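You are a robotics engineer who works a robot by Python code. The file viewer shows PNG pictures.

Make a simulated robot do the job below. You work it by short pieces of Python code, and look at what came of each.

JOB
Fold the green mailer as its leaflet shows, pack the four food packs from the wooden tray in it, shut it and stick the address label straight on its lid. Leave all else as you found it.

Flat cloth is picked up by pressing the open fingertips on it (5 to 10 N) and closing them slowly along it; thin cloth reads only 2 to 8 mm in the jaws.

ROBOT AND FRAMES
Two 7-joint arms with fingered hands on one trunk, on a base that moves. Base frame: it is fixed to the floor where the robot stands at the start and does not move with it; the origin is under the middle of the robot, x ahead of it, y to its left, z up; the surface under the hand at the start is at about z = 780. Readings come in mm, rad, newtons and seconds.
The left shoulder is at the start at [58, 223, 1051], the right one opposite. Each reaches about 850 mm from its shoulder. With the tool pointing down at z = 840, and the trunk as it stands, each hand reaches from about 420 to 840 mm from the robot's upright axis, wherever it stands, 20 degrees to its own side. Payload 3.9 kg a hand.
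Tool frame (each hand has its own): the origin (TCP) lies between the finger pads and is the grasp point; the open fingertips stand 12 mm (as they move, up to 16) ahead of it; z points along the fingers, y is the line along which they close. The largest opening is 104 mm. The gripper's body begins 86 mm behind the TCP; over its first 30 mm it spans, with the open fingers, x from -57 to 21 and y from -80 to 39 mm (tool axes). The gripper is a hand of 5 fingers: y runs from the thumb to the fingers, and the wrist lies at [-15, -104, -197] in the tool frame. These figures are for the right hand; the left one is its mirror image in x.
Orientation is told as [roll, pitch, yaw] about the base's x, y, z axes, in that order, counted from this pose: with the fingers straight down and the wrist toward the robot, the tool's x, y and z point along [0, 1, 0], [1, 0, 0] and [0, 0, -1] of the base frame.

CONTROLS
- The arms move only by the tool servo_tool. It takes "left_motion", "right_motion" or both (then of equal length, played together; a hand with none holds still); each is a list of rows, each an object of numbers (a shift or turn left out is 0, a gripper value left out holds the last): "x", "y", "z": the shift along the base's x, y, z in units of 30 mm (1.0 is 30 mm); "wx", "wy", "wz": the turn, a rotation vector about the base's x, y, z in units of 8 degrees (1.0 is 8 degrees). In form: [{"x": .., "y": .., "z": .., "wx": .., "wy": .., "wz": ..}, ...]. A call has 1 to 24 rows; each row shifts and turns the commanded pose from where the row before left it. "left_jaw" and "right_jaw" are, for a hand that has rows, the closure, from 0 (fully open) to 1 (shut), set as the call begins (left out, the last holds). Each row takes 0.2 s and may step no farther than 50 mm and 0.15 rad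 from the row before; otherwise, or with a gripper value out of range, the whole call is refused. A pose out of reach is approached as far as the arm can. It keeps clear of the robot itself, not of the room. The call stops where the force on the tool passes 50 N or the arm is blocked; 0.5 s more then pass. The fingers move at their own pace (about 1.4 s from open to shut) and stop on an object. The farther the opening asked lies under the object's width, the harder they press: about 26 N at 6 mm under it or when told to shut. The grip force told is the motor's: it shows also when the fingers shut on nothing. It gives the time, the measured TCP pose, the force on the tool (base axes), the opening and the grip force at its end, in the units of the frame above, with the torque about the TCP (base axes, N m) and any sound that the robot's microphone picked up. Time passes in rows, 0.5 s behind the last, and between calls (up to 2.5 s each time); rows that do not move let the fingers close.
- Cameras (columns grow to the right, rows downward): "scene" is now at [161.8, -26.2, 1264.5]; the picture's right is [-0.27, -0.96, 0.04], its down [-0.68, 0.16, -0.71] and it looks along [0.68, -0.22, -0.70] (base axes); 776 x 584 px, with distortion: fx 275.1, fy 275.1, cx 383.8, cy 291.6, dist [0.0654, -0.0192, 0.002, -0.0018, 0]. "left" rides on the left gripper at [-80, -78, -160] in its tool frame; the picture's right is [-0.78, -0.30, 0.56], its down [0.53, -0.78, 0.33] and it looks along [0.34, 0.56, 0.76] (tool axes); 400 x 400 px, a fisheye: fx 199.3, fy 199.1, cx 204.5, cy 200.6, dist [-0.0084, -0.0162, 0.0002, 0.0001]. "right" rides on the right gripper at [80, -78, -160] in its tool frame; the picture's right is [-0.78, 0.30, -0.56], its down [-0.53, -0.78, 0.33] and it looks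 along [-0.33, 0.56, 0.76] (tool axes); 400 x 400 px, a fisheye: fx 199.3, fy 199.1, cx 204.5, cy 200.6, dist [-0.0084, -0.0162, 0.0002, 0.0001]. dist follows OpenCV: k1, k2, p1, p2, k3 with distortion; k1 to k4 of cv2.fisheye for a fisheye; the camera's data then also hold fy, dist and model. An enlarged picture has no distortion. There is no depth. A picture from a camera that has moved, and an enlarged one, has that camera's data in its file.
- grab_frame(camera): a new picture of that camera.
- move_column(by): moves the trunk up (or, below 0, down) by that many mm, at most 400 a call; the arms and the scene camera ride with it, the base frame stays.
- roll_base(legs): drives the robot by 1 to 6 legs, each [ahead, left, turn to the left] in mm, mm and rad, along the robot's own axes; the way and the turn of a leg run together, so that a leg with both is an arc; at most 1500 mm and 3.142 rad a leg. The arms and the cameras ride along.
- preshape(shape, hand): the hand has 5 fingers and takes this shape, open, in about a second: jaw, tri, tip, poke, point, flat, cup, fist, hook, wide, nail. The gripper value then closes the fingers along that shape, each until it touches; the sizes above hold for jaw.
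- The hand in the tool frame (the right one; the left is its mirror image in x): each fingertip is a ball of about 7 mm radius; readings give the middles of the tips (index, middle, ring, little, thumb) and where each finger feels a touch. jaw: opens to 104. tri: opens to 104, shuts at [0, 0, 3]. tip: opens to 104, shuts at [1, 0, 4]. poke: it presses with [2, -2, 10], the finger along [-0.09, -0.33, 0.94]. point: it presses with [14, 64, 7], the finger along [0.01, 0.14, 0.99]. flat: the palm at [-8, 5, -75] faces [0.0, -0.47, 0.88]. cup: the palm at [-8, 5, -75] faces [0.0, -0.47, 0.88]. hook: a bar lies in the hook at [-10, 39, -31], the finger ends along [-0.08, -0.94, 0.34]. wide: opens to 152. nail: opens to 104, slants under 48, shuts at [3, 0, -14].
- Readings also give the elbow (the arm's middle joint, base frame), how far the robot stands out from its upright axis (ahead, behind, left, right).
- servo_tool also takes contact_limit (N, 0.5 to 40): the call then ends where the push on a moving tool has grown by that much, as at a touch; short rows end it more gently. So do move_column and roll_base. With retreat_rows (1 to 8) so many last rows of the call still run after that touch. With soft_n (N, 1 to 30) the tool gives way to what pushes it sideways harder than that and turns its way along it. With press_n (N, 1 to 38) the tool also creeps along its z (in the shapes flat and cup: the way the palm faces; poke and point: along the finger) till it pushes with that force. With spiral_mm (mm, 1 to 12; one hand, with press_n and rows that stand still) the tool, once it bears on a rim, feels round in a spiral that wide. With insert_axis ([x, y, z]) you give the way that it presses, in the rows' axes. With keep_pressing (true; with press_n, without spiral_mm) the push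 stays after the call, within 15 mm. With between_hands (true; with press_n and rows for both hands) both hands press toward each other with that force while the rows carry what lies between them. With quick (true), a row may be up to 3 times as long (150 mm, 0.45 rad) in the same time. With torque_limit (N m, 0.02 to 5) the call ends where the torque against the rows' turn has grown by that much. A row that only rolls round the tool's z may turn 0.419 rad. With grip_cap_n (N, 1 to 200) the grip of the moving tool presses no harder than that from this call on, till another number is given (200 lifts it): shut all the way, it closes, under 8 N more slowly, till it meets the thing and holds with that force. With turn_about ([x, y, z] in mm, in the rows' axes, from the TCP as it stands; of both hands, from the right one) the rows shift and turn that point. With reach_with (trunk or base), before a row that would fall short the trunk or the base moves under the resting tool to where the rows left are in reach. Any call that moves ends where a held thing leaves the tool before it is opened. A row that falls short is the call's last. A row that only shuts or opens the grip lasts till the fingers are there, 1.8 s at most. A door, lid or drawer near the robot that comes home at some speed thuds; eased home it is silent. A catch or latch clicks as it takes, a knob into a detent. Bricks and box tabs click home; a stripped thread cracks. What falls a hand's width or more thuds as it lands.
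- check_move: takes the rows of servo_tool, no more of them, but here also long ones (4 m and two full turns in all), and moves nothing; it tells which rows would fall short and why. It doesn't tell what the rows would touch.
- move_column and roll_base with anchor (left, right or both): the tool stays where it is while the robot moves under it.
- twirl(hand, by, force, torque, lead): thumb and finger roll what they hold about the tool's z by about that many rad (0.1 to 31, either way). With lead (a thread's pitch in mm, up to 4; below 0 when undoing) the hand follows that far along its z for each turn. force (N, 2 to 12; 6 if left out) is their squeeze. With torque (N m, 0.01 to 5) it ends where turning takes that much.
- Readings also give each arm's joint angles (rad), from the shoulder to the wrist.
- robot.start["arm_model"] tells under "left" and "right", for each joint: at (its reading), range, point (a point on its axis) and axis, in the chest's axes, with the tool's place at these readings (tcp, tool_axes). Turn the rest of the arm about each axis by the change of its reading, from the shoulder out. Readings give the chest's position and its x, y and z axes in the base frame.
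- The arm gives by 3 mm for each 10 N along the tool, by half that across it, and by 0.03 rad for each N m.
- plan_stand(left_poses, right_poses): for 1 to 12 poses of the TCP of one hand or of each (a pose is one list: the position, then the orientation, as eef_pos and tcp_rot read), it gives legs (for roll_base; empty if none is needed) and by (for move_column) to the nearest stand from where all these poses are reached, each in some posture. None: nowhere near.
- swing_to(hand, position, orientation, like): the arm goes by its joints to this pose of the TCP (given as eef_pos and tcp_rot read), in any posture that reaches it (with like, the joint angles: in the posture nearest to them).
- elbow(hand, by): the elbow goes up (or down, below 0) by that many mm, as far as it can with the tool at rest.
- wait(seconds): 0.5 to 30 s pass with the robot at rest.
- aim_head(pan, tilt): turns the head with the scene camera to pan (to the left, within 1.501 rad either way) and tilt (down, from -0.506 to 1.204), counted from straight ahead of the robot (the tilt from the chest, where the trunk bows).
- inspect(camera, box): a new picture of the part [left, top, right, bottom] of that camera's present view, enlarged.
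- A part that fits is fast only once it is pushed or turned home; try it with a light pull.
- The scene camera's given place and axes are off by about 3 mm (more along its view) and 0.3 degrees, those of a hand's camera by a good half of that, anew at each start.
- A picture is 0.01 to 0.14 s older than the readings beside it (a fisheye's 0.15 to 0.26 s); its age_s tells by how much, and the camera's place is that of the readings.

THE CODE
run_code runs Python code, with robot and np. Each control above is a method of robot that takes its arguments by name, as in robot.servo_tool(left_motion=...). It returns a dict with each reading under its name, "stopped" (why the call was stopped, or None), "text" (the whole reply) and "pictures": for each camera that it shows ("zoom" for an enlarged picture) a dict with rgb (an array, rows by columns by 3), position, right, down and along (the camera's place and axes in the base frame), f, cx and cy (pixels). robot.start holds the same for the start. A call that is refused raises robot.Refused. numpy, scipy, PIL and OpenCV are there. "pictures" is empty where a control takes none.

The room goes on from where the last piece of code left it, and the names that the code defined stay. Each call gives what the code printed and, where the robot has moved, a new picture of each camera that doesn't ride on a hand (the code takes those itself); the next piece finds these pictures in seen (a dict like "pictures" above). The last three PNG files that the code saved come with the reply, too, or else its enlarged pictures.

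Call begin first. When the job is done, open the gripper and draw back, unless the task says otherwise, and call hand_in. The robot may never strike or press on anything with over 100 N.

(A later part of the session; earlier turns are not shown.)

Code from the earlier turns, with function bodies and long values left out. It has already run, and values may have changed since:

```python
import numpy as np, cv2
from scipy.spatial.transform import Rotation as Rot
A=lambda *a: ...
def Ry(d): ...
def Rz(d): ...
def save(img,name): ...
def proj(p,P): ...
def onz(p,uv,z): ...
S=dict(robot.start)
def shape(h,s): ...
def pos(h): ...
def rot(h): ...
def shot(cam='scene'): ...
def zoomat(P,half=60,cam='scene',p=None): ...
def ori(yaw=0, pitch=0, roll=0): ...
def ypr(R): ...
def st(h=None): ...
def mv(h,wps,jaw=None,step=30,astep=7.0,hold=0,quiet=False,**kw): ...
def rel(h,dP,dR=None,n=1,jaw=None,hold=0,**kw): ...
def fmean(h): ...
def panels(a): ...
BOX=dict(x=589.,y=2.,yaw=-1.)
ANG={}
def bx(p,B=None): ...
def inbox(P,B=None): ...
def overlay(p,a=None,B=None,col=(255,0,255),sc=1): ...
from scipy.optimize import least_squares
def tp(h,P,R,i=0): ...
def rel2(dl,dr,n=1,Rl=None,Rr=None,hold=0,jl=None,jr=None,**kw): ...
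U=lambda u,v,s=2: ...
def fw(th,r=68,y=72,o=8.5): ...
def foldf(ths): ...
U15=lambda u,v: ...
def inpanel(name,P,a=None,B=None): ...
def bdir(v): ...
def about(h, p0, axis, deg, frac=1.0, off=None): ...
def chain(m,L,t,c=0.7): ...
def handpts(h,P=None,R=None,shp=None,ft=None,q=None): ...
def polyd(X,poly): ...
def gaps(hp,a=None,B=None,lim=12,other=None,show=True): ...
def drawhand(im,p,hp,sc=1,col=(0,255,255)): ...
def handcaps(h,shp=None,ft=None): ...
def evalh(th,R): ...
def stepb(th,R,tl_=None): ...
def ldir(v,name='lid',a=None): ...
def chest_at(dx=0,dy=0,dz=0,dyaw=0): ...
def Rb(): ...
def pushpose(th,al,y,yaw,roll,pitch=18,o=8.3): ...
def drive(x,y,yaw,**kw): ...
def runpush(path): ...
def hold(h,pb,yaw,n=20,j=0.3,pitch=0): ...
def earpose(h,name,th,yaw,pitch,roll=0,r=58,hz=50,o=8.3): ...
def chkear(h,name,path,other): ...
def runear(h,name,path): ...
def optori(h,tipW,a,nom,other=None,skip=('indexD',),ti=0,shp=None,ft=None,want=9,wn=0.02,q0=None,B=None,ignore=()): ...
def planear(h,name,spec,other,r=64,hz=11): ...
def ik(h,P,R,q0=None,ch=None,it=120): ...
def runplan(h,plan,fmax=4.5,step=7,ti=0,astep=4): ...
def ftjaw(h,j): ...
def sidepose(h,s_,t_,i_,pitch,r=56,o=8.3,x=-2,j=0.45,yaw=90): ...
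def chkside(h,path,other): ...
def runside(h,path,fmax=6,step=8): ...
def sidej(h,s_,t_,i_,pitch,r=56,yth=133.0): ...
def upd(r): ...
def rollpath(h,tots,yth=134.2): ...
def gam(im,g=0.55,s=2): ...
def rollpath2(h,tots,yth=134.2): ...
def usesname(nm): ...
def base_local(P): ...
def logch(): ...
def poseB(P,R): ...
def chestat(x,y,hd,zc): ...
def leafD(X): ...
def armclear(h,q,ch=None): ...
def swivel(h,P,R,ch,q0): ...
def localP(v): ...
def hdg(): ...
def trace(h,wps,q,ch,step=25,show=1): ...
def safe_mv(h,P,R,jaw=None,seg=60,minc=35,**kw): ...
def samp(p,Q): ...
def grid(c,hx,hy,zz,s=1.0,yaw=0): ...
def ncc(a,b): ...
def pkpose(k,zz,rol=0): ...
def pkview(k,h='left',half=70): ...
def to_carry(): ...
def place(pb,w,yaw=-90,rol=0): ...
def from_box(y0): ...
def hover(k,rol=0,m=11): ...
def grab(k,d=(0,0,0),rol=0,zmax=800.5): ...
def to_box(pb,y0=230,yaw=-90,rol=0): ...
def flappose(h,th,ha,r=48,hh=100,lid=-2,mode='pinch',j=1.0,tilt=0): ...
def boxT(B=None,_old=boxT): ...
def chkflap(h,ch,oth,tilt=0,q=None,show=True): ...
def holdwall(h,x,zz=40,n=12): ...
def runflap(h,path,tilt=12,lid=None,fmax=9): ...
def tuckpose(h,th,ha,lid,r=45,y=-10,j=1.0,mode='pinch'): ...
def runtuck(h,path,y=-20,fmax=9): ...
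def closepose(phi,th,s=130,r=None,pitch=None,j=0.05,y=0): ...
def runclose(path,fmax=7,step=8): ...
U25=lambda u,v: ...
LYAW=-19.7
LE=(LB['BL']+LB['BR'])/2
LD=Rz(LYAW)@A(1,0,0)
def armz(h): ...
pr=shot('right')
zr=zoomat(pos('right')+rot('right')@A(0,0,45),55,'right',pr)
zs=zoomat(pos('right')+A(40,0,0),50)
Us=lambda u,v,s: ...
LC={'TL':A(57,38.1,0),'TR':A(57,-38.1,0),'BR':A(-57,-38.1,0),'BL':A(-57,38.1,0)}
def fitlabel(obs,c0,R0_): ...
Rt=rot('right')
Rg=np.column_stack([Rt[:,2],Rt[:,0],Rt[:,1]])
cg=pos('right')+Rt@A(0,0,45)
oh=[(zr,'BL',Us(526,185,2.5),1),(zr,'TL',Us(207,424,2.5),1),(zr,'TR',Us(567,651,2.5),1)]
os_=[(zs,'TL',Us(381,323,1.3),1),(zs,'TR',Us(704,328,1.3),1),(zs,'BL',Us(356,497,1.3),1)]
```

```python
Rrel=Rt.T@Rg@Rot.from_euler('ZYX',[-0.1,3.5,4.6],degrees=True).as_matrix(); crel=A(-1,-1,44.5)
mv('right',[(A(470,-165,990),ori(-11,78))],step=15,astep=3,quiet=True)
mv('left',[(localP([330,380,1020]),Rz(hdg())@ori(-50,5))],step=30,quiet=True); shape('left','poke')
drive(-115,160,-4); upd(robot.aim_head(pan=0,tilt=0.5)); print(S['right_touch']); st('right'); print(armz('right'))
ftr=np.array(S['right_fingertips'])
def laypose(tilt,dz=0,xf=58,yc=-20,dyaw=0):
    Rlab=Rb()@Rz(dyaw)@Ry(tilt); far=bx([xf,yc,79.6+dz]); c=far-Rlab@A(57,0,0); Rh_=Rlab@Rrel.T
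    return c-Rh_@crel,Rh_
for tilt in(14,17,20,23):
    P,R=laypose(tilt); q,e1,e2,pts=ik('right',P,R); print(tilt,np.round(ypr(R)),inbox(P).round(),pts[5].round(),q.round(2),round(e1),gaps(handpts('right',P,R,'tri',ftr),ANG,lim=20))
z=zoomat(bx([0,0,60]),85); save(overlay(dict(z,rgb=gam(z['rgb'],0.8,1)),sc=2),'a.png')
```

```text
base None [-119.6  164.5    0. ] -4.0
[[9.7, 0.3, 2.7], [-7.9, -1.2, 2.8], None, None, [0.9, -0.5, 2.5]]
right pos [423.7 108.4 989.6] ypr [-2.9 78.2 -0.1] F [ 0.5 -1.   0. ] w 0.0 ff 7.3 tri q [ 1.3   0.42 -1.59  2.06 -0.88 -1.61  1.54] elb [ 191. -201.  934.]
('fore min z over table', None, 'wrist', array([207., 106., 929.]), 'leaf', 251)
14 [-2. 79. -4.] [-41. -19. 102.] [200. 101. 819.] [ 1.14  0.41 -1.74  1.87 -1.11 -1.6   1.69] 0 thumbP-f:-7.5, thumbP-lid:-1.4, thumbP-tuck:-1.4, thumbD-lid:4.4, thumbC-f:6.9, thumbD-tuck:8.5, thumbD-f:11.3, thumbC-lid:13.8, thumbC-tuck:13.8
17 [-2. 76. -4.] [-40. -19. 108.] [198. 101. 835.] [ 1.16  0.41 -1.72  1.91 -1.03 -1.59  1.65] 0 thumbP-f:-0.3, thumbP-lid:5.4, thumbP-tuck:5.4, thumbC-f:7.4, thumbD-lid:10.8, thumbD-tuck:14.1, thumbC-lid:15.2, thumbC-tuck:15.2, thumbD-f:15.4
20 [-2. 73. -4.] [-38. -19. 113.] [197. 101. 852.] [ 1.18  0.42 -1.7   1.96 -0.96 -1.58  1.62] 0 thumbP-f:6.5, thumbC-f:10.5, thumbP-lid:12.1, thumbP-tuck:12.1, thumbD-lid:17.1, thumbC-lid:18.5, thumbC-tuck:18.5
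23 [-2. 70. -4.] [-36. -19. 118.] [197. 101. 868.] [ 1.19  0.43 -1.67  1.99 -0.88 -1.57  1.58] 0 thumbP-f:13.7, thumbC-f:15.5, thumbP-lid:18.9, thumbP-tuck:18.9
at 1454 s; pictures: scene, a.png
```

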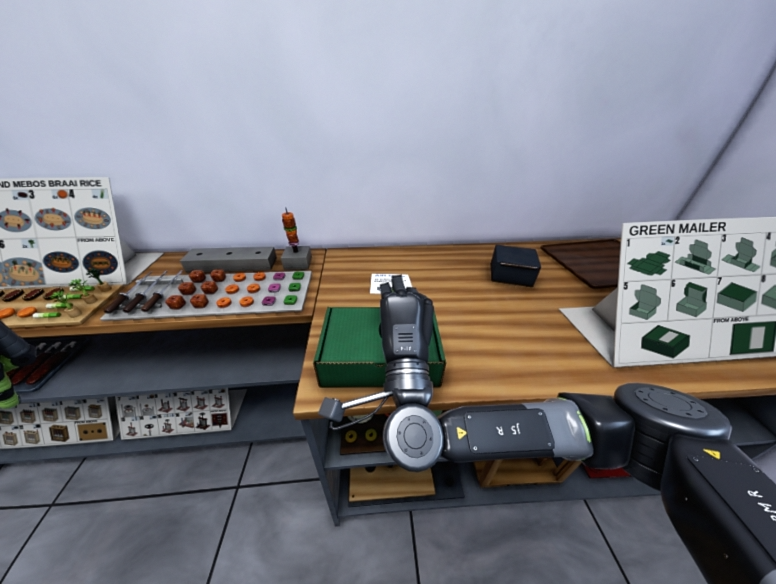

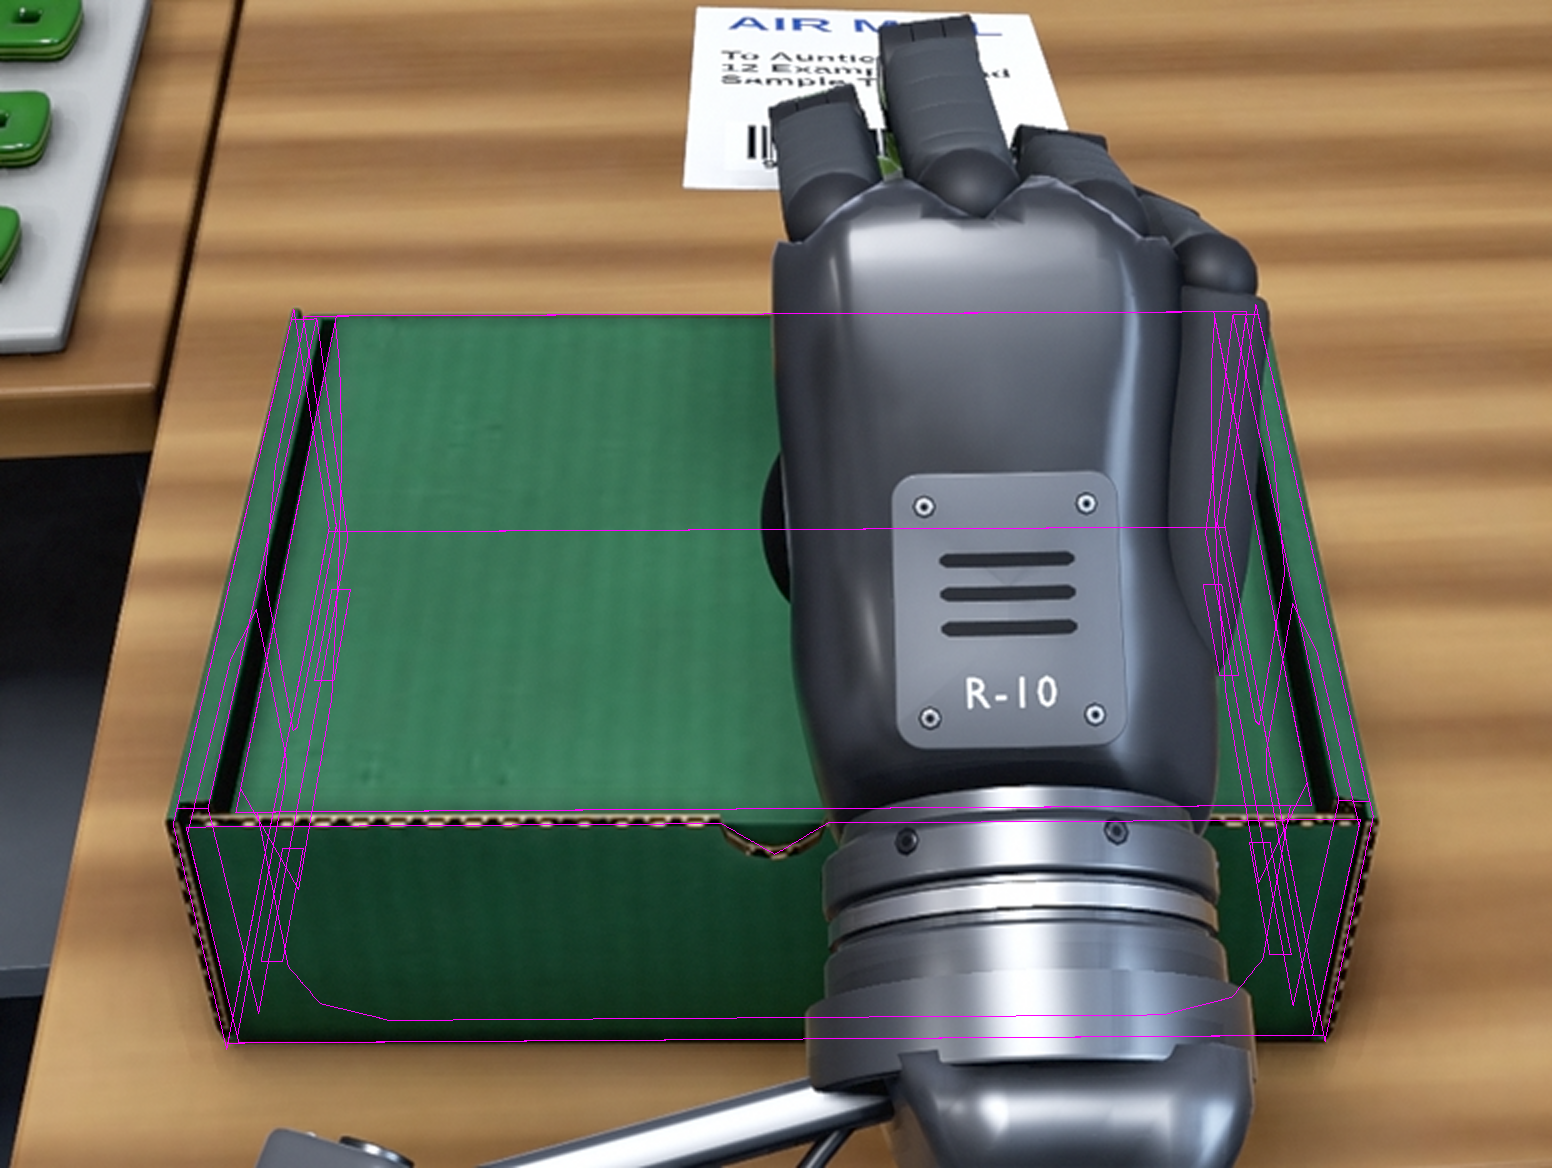

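```python
BOX.update(yaw=-3.9)
P,R=laypose(21,dz=35); mv('right',[(P,R)],step=12,astep=3,quiet=True)
P,R=laypose(21,dz=7); mv('right',[(P,R)],step=5,astep=3,hold=2,contact_limit=3); print(S['right_touch'])
oth=handpts('right',q=S['right_joint angles']); ftl=np.array(S['left_fingertips'])
tip=bx([47,-20,79.6+4+7.8]); out=[]
for yw in(-90,-75,-60):
  for pt in(0,12,24):
    for rl in(-10,0,10):
        R=Rb()@ori(yw,pt,rl); P=tip-R@ftl[0]; q,e1,e2,pts=ik('left',P,R)
        g=gaps(handpts('left',P,R,q=q),ANG,lim=40,other=oth,show=False); m=min([v for (n,p_),v in g.items() if n!='indexD']+[40])
        out.append((m,yw,pt,rl,q.round(2),round(e1),min([(v,k) for k,v in g.items() if k[0]!='indexD']+[(40,'')]),min([v for (n,p_),v in g.items() if p_=='other']+[40])))
for o in sorted([o for o in out if o[5]<1],key=lambda v:-v[0])[:10]: print(o)
```

```text
right pos [418.5 112.2 901.8] ypr [-1.8 72.3 -4.2] F [-0.6  0.2  0.4] w 0.4 ff 6.9 tri q [ 1.2   0.42 -1.69  1.99 -0.92 -1.59  1.58] elb [ 173. -200.  904.]
[[8.7, 0.4, 2.9], [-8.9, -0.2, 3.1], None, None, [0.0, -1.3, 3.4]]
(21.0, -90, 12, 0, array([ 1.45,  0.14, -0.87,  0.81,  1.64, -1.39, -1.06]), 0, (21.0, ('indexM', 'lid')), 40)
(21.0, -75, 12, 0, array([ 1.37,  0.24, -0.88,  1.1 ,  1.48, -1.22, -0.68]), 0, (21.0, ('indexM', 'lid')), 40)
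(21.0, -60, 12, 0, array([ 1.32,  0.31, -0.91,  1.31,  1.25, -1.12, -0.28]), 0, (21.0, ('indexM', 'lid')), 34.8)
(20.9, -90, 12, 10, array([ 1.38,  0.23, -0.88,  1.05,  1.57, -1.27, -1.04]), 0, (20.9, ('indexM', 'lid')), 40)
(20.9, -75, 12, 10, array([ 1.33,  0.3 , -0.91,  1.27,  1.36, -1.13, -0.65]), 0, (20.9, ('indexM', 'lid')), 38.5)
(20.8, -60, 12, 10, array([ 1.31,  0.33, -0.95,  1.43,  1.09, -1.09, -0.24]), 0, (20.8, ('indexM', 'lid')), 28.8)
(20.7, -90, 12, -10, array([ 1.57, -0.  , -0.86,  0.41,  1.71, -1.52, -1.15]), 0, (20.7, ('indexM', 'lid')), 40)
(20.7, -75, 12, -10, array([ 1.41,  0.18, -0.85,  0.89,  1.59, -1.31, -0.72]), 0, (20.7, ('indexM', 'lid')), 40)
(20.7, -60, 12, -10, array([ 1.34,  0.28, -0.87,  1.17,  1.4 , -1.16, -0.33]), 0, (20.7, ('indexM', 'lid')), 39.9)
(20.3, -90, 0, 0, array([ 1.54,  0.06, -0.94,  0.73,  1.51, -1.47, -0.99]), 0, (20.3, ('indexM', 'lid')), 40)
at 1458 s; pictures: scene
```

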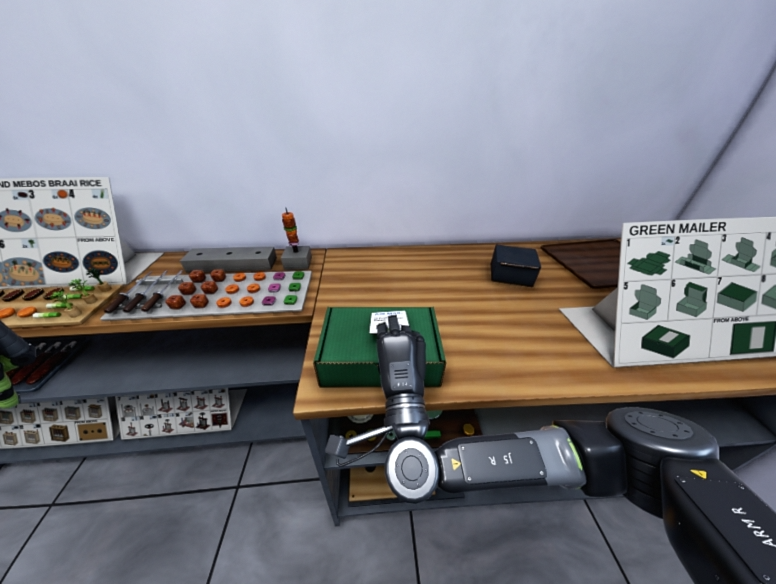

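```python
Rpk=Rb()@ori(-80,12,0)
def pk(xy,zz): return bx([xy[0],xy[1],zz])-Rpk@ftl[0]
mv('left',[(pk((20,170),190),Rpk),(pk((62,10),150),Rpk)],step=25,hold=2)
def drawlab(p,s,c,R,g=0.85):
    im=gam(p['rgb'],g,s).copy(); Q=[c+R@LC[k] for k in('TL','TR','BR','BL')]
    cv2.polylines(im,[np.round((proj(p,Q)+0.5)*s-0.5).astype(np.int32)],True,(255,0,255),1,cv2.LINE_AA); return im
cl=pos('right')+rot('right')@crel; Rlb=rot('right')@Rrel
zs=zoomat(bx([20,0,85]),70); pl=shot('left'); zl=zoomat(bx([10,-10,85]),85,'left',pl)
save(drawlab(zs,2,cl,Rlb),'a.png'); save(drawlab(zl,3,cl,Rlb),'b.png')
```

```text
left pos [521.4 135.  933.9] ypr [-83.9  11.8   0.1] F [-0.1  0.8  0.5] w 0.1 ff 0.0 poke q [ 1.51  0.24 -0.84  0.95  1.6  -1.38 -0.82] elb [ 270.  422. 1005.]
at 1463 s; pictures: scene, a.png, b.png
```

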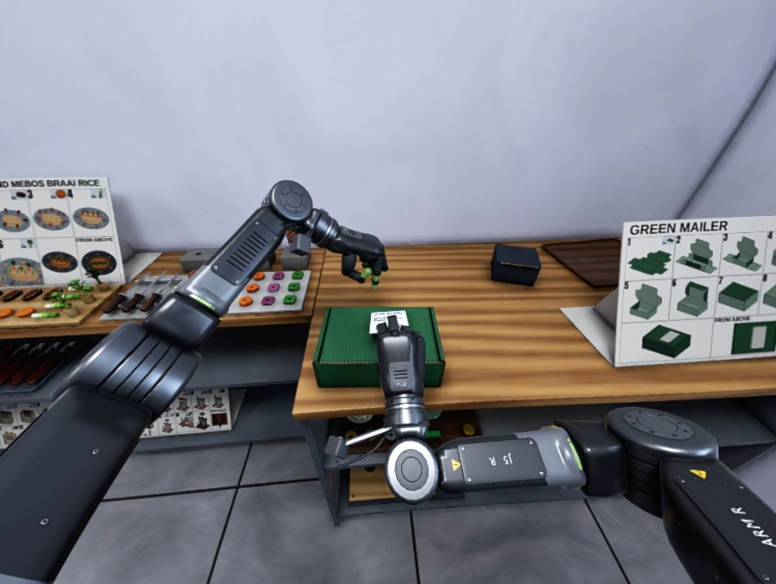

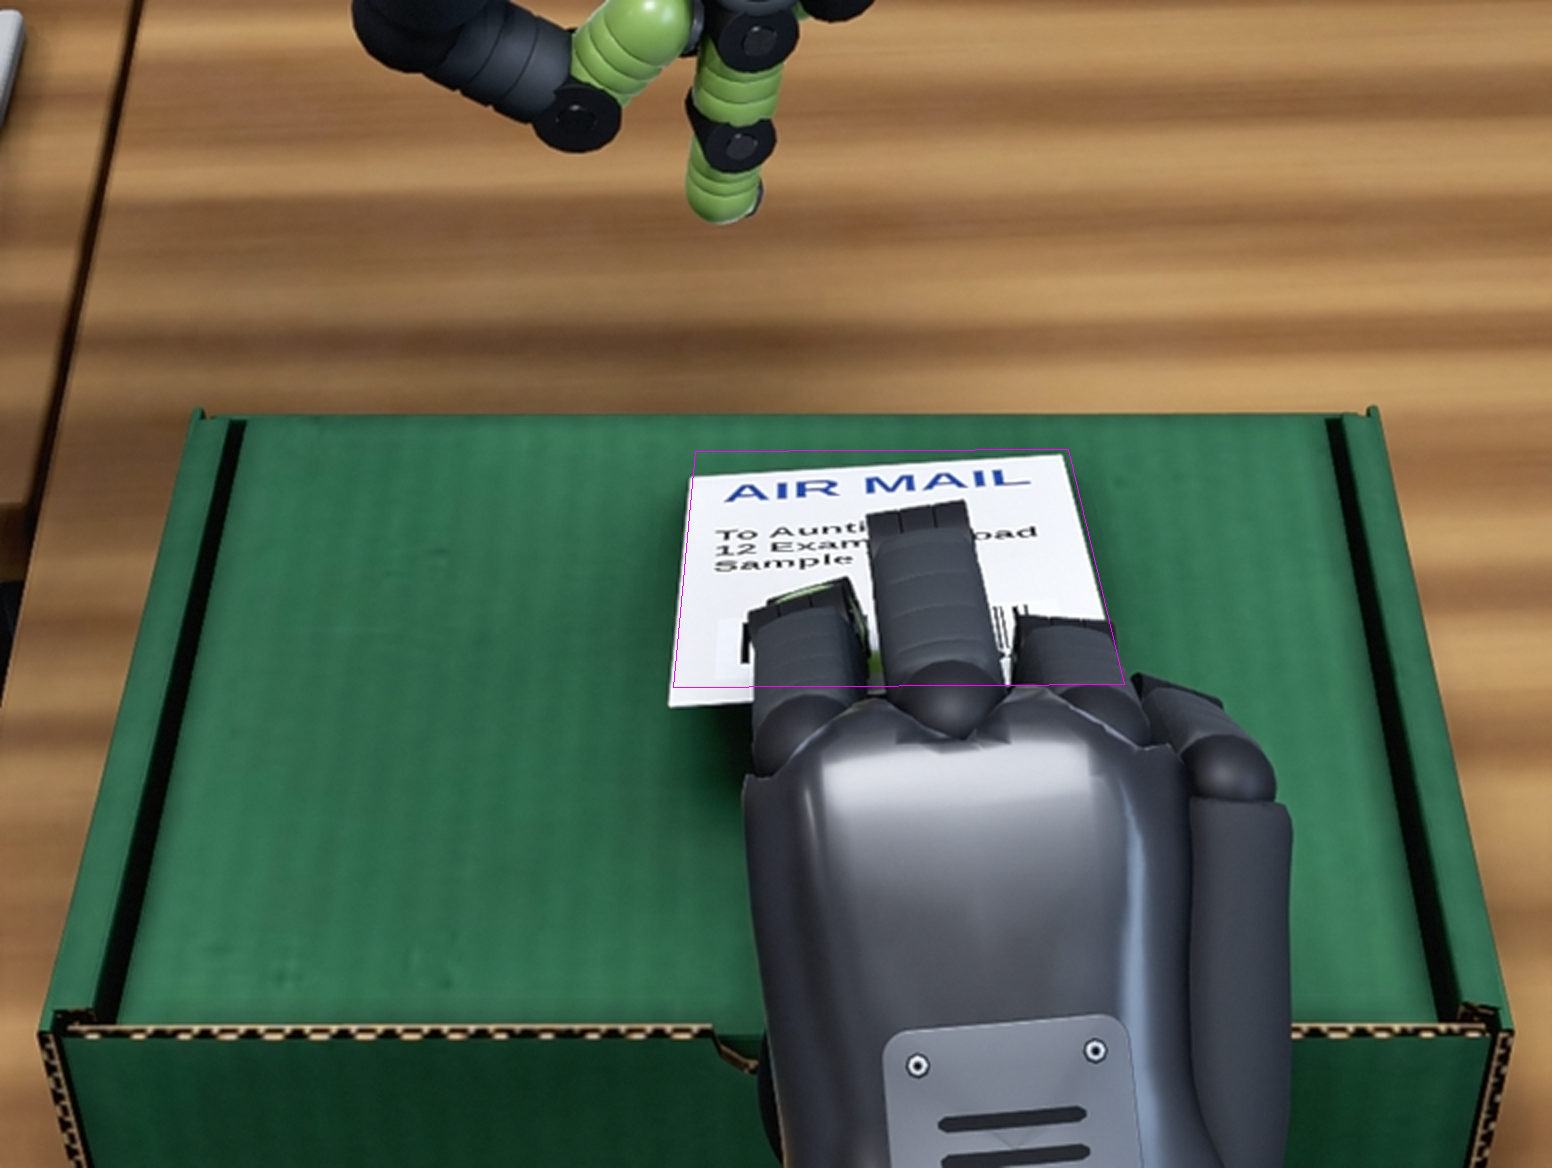

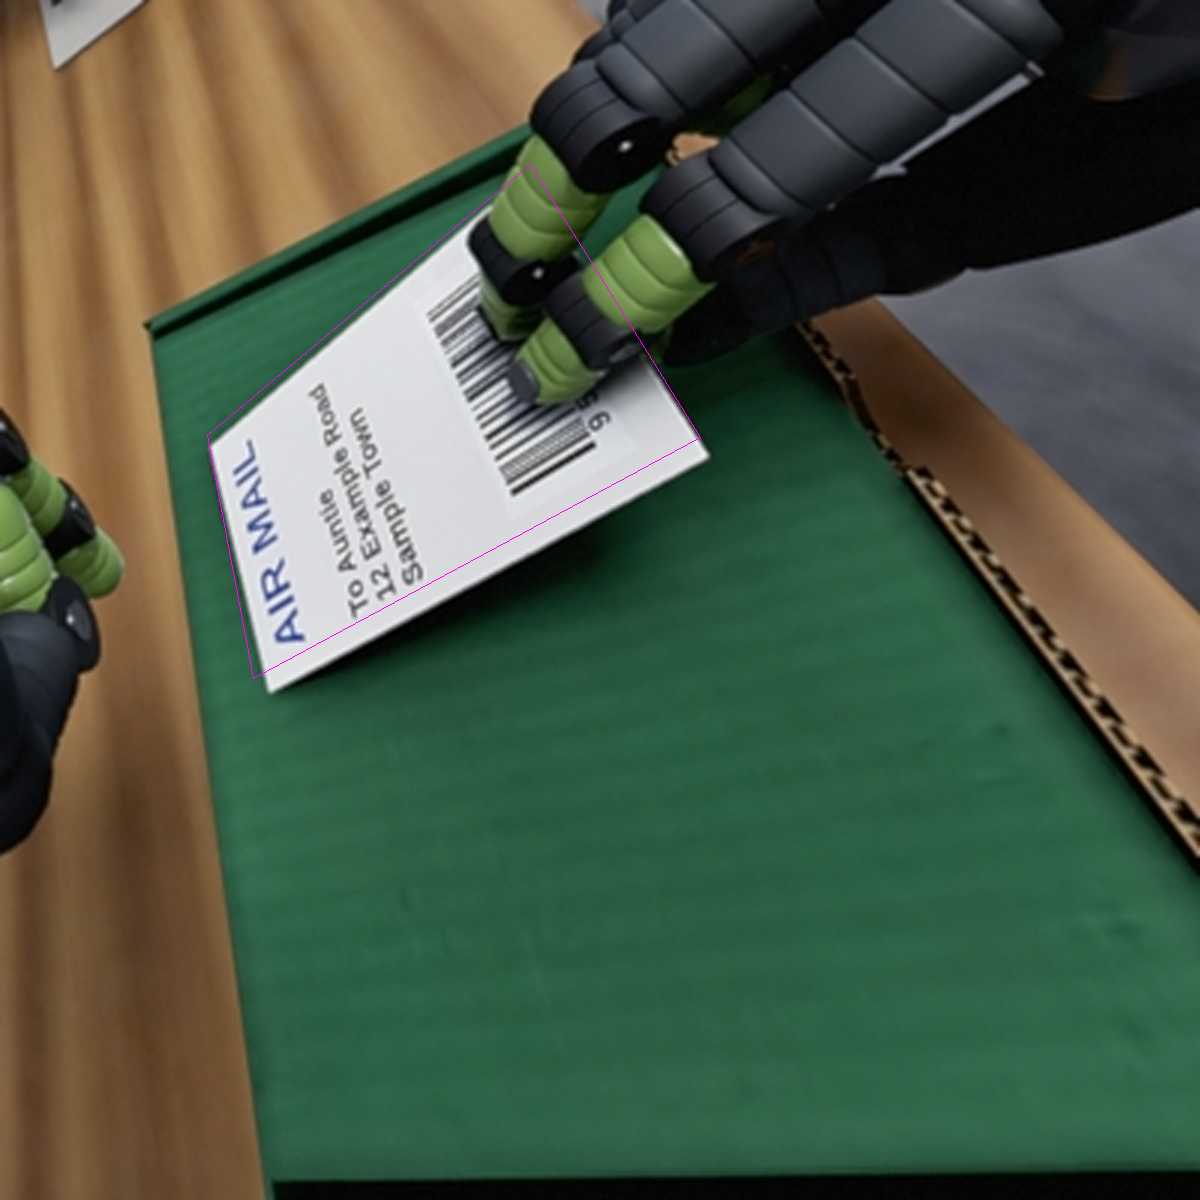

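```python
import inspect as _i
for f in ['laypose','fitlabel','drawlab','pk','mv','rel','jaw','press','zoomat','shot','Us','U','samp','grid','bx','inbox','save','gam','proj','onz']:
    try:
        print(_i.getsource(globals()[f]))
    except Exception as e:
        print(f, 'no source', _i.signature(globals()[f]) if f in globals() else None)
print(LC, cl, Rlb, Rrel, crel)
st()
```

```text
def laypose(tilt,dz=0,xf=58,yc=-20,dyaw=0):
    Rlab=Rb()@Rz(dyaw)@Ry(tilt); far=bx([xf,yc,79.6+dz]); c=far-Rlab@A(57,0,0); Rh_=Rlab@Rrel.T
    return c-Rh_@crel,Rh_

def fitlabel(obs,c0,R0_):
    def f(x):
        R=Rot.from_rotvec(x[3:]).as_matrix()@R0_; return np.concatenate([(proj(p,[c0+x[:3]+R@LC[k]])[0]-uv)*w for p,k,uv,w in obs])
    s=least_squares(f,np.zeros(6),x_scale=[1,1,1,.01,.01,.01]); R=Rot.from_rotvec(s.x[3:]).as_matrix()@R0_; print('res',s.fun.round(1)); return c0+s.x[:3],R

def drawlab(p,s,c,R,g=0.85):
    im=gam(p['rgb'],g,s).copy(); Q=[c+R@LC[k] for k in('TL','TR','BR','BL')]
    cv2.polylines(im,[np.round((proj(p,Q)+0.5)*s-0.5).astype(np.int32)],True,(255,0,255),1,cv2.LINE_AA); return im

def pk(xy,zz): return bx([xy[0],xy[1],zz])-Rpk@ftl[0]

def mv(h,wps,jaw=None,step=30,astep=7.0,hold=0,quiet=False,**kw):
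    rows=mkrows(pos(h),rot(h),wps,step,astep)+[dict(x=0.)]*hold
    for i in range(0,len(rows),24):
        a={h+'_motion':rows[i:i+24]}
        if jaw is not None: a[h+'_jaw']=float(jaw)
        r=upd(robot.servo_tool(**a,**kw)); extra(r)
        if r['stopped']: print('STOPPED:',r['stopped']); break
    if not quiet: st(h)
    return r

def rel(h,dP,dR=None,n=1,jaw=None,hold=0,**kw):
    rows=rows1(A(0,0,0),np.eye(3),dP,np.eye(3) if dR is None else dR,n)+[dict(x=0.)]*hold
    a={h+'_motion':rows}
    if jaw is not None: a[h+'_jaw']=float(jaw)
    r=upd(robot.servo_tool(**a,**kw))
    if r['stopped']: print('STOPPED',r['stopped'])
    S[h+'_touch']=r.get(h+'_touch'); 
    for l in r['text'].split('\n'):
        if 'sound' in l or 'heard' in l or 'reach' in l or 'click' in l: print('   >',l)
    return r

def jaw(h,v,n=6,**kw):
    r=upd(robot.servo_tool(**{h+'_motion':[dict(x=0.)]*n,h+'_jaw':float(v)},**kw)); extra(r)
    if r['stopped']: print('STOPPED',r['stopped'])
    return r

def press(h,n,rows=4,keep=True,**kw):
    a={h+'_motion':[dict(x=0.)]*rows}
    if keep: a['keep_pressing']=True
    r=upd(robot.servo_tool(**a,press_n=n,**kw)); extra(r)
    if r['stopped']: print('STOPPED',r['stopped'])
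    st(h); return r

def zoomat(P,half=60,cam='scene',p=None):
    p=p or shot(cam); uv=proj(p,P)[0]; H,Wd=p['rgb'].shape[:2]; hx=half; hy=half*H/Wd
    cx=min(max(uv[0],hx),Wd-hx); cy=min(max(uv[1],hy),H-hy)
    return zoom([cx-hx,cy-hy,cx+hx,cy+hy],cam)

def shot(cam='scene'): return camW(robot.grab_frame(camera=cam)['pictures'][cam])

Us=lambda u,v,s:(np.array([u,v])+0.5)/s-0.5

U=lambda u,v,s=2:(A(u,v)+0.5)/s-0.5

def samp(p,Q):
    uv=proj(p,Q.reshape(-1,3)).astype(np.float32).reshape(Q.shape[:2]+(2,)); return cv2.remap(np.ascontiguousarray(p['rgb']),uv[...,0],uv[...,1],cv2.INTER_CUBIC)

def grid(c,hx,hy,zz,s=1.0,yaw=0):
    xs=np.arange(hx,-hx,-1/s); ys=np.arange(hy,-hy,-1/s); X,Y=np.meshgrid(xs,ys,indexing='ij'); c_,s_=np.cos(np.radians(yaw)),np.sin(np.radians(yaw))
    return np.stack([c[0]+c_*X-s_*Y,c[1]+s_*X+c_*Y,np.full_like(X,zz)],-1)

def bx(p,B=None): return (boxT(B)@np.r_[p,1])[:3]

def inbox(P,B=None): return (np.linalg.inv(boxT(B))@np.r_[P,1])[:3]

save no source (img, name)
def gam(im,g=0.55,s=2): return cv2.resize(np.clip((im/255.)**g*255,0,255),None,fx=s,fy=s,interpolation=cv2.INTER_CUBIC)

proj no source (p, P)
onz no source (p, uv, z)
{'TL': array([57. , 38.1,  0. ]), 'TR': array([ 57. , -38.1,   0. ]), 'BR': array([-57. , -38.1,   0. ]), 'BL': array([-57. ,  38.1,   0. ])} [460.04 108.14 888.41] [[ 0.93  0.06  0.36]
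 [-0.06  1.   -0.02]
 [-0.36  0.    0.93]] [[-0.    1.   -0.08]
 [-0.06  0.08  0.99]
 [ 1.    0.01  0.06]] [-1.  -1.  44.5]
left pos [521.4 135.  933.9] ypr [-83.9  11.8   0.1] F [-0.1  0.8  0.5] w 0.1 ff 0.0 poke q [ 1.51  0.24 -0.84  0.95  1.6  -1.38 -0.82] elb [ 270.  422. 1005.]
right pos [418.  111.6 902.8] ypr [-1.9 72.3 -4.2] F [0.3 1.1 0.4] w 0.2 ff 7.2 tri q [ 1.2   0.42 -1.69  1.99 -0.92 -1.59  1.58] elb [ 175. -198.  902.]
at 1463 s; pictures: none, as the robot has not moved
```

```python
ps=shot('scene'); zs=zoomat(bx([0,-10,85]),70,p=ps)
pl=shot('left'); pr=shot('right')
print(zs['rgb'].shape)
save(gam(zs['rgb'],0.85,2),'a.png')
zl=zoomat(bx([0,-20,95]),70,'left',p=pl)
save(gam(zl['rgb'],0.85,3),'b.png')
save(gam(pr['rgb'],0.7,3),'c.png')
```

```text
(584, 776, 3)
at 1463 s; pictures: a.png, b.png, c.png
```

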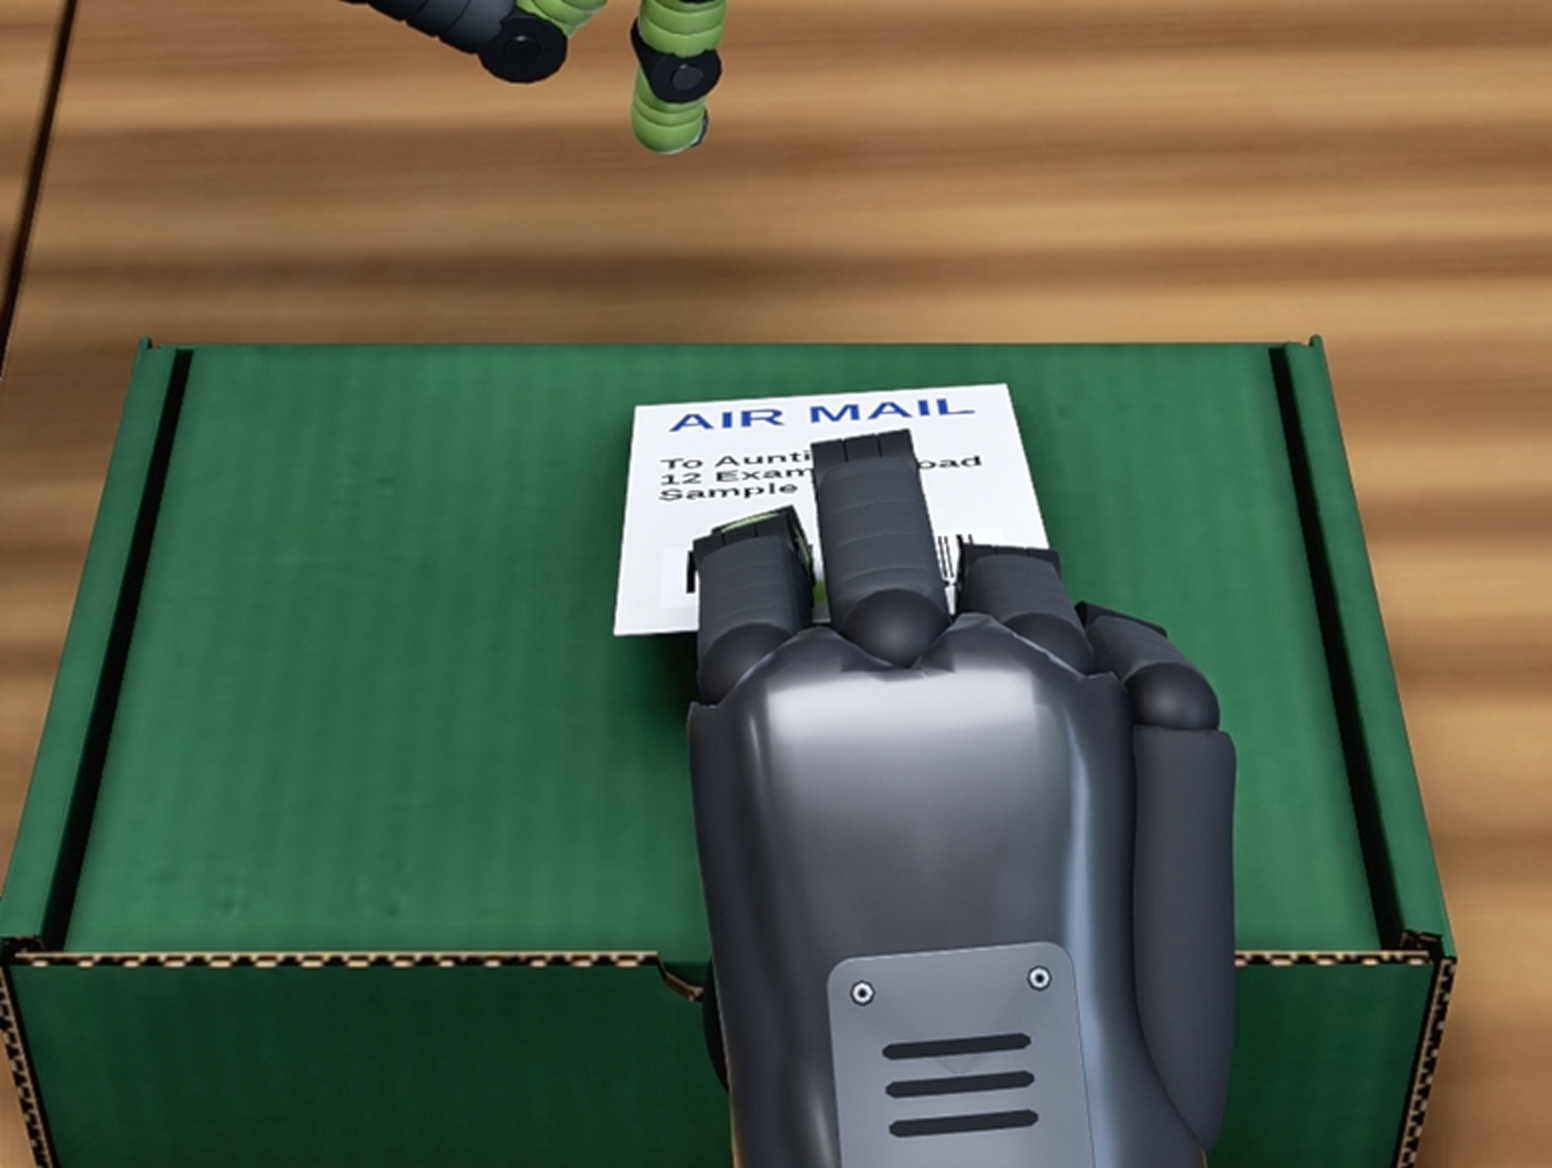

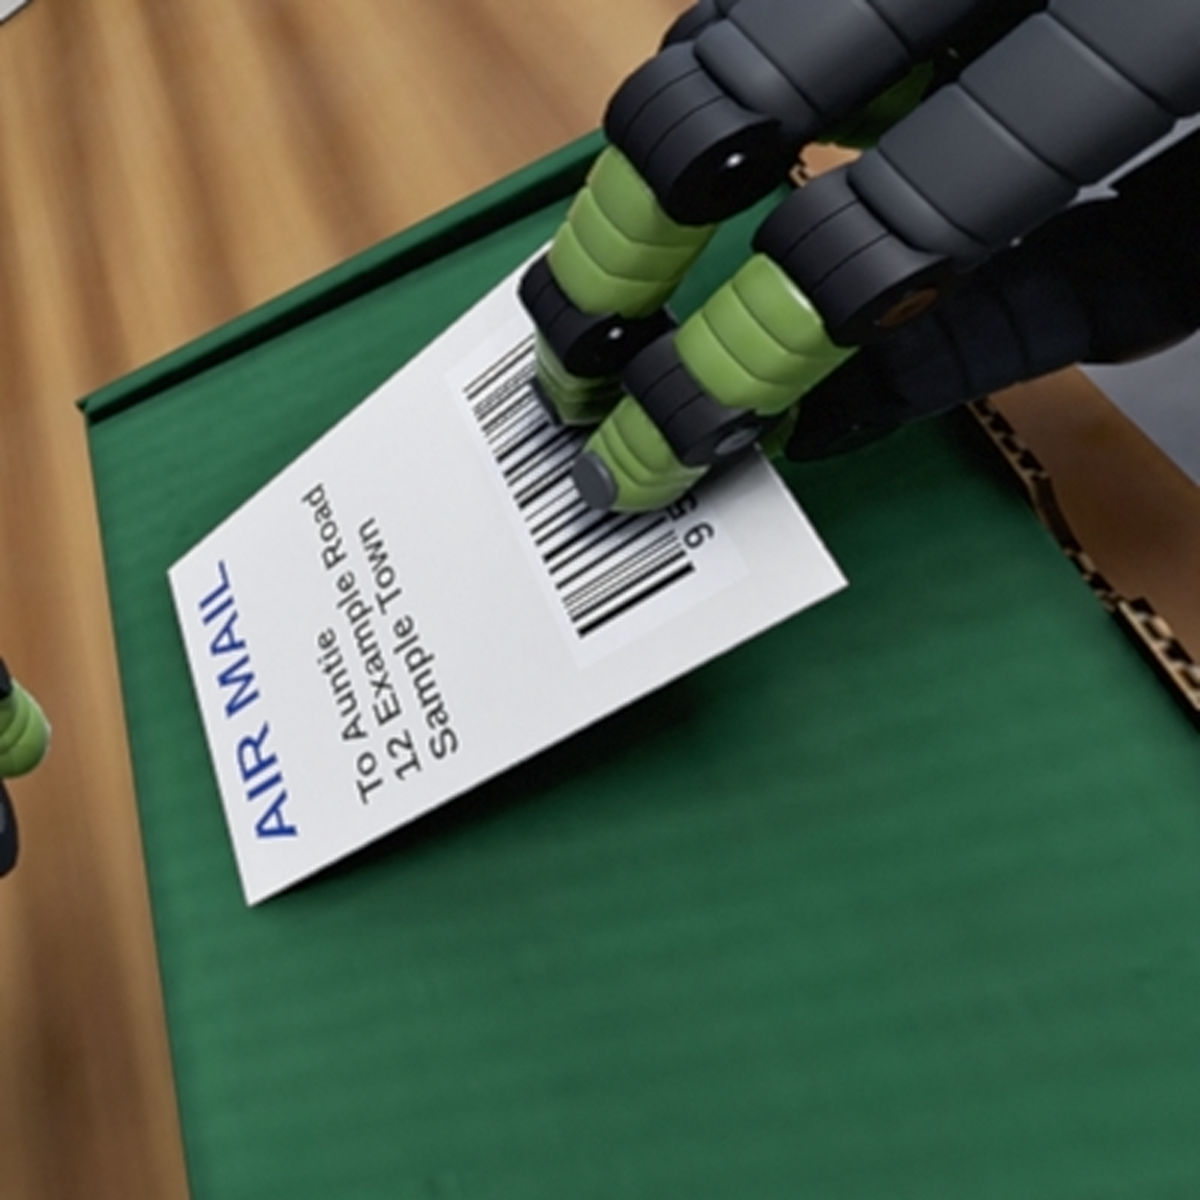

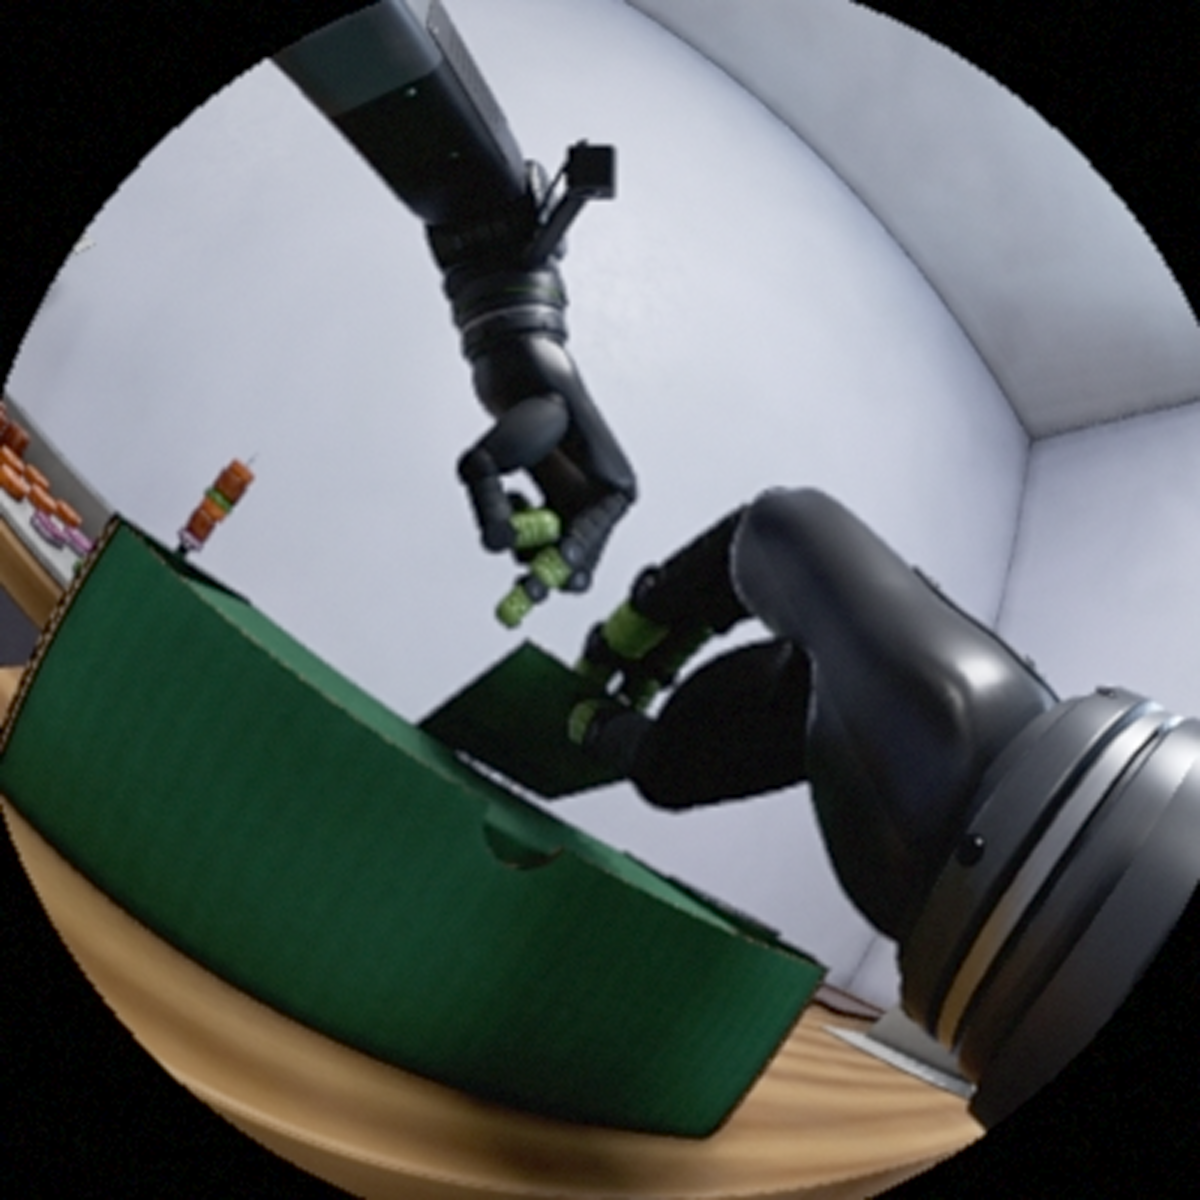

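```python
obs_s=[(zs,'TL',Us(635.5,406,2),1),(zs,'TR',Us(1006.5,383,2),1),(zs,'BL',Us(613.5,634,2),1)]
obs_l=[(zl,'TL',Us(249,906,3),1),(zl,'TR',Us(167,572,3),1),(zl,'BL',Us(849,583,3),1)]
obs_r=[(pr,'BL',Us(527,641,3),3),(pr,'TR',Us(552,799,3),3)]
def rep(c,R):
    Rr=Rb().T@R
    print('centre box',inbox(c).round(1),'yaw/pitch/roll',Rot.from_matrix(Rr).as_euler('ZYX',degrees=True).round(1))
    for k in LC: print('  ',k,inbox(c+R@LC[k]).round(1))
for o in (obs_s,obs_l,obs_s+obs_l,obs_s+obs_l+obs_r):
    c,R=fitlabel(o,cl,Rlb); rep(c,R)
print('left-cam box features')
for uv in [(90,425),(190,1195),(975,403),(1195,700)]:
    print(inbox(onz(zl,Us(*uv,3),780+79.6)).round(1))
for uv in [(190,348),(1270,347),(70,950),(1385,950)]:
    print(inbox(onz(zs,Us(*uv,2),780+79.6)).round(1))
```

```text
res [0. 0. 0. 0. 0. 0.]
centre box [  3.6 -19.8 106.3] yaw/pitch/roll [ 0.4 22.3 -3.3]
   TL [55.2 18.6 82.7]
   TR [ 57.5 -57.4  86.7]
   BR [-48.  -58.2 130. ]
   BL [-50.2  17.8 126. ]
res [-0. -0. -0.  0. -0.  0.]
centre box [  6.6 -19.3 102. ] yaw/pitch/roll [ 1.  21.7 -2.8]
   TL [58.2 19.6 79.2]
   TR [ 60.9 -56.5  82.6]
   BR [-45.  -58.3 124.8]
   BL [-47.7  17.8 121.4]
res [-0.4  0.5 -1.7  0.5 -0.4  0.6 -0.6 -1.2 -0.5 -1.6 -1.  -0.3]
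centre box [  6.6 -19.4 103.2] yaw/pitch/roll [ 0.4 22.1 -3.3]
   TL [58.3 19.  79.7]
   TR [ 60.5 -57.1  83.7]
   BR [-45.1 -57.9 126.7]
   BL [-47.3  18.2 122.6]
res [ 0.5  0.2 -0.4 -2.3  0.1  0.   0.  -3.1 -1.2 -4.   1.  -3.3 -2.9 -1.1 -5.7  2.5]
centre box [  5.7 -19.8 104.9] yaw/pitch/roll [ 0.3 22.2 -4.2]
   TL [57.2 18.5 80.8]
   TR [ 59.8 -57.5  85.9]
   BR [-45.8 -58.  129.1]
   BL [-48.3  17.9 123.9]
left-cam box features
[  76.8 -114.    78.1]
[79.4 64.2 78.1]
[-79.5 -26.3  78.1]
[-78.6  27.6  78.1]
[ 79.  114.   78.1]
[  78.4 -115.1   78.1]
[-78.2 111.4  78.1]
[ -79.  -113.9   78.1]
at 1463 s; pictures: none, as the robot has not moved
```

```python
c,R=fitlabel(obs_s+obs_l,cl,Rlb)
cs,Rs_=fitlabel(obs_s,cl,Rlb)
cl=(c+cs)/2; Rlb=R
Rrel=rot('right').T@Rlb; crel=rot('right').T@(cl-pos('right'))
print(Rrel.round(3),crel.round(1))
rel('right',A(0,0,4),n=2)
P,Rh=laypose(22,dz=8); print(P,ypr(Rh))
mv('right',[(P,Rh)],step=3,astep=1,hold=2)
ps=shot('scene'); zs=zoomat(bx([0,-10,85]),70,p=ps)
pl=shot('left'); pr=shot('right'); zl=zoomat(bx([0,-20,95]),70,'left',p=pl)
cl=pos('right')+rot('right')@crel; Rlb=rot('right')@Rrel; rep(cl,Rlb)
save(drawlab(zs,2,cl,Rlb),'a.png'); save(drawlab(zl,3,cl,Rlb),'b.png'); save(drawlab(pr,3,cl,Rlb,0.6),'c.png')
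```

```text
res [-0.4  0.5 -1.7  0.5 -0.4  0.6 -0.6 -1.2 -0.5 -1.6 -1.  -0.3]
res [0. 0. 0. 0. 0. 0.]
[[ 0.    1.   -0.02]
 [-0.08  0.02  1.  ]
 [ 1.    0.    0.08]] [ 0.4 -3.2 44.4]
[418.03 111.52 906.88] [-3.54 72.46 -1.15]
right pos [418.3 111.2 905.9] ypr [-3.5 72.5 -1.2] F [-0.2  0.1  0.8] w 0.2 ff 7.0 tri q [ 1.18  0.39 -1.66  1.98 -0.92 -1.63  1.59] elb [ 172. -192.  897.]
centre box [  5.5 -20.3 108. ] yaw/pitch/roll [ 0. 22. -0.]
   TL [58.3 17.9 86.6]
   TR [ 58.4 -58.3  86.7]
   BR [-47.3 -58.4 129.4]
   BL [-47.4  17.8 129.3]
at 1466 s; pictures: scene, a.png, b.png, c.png
```

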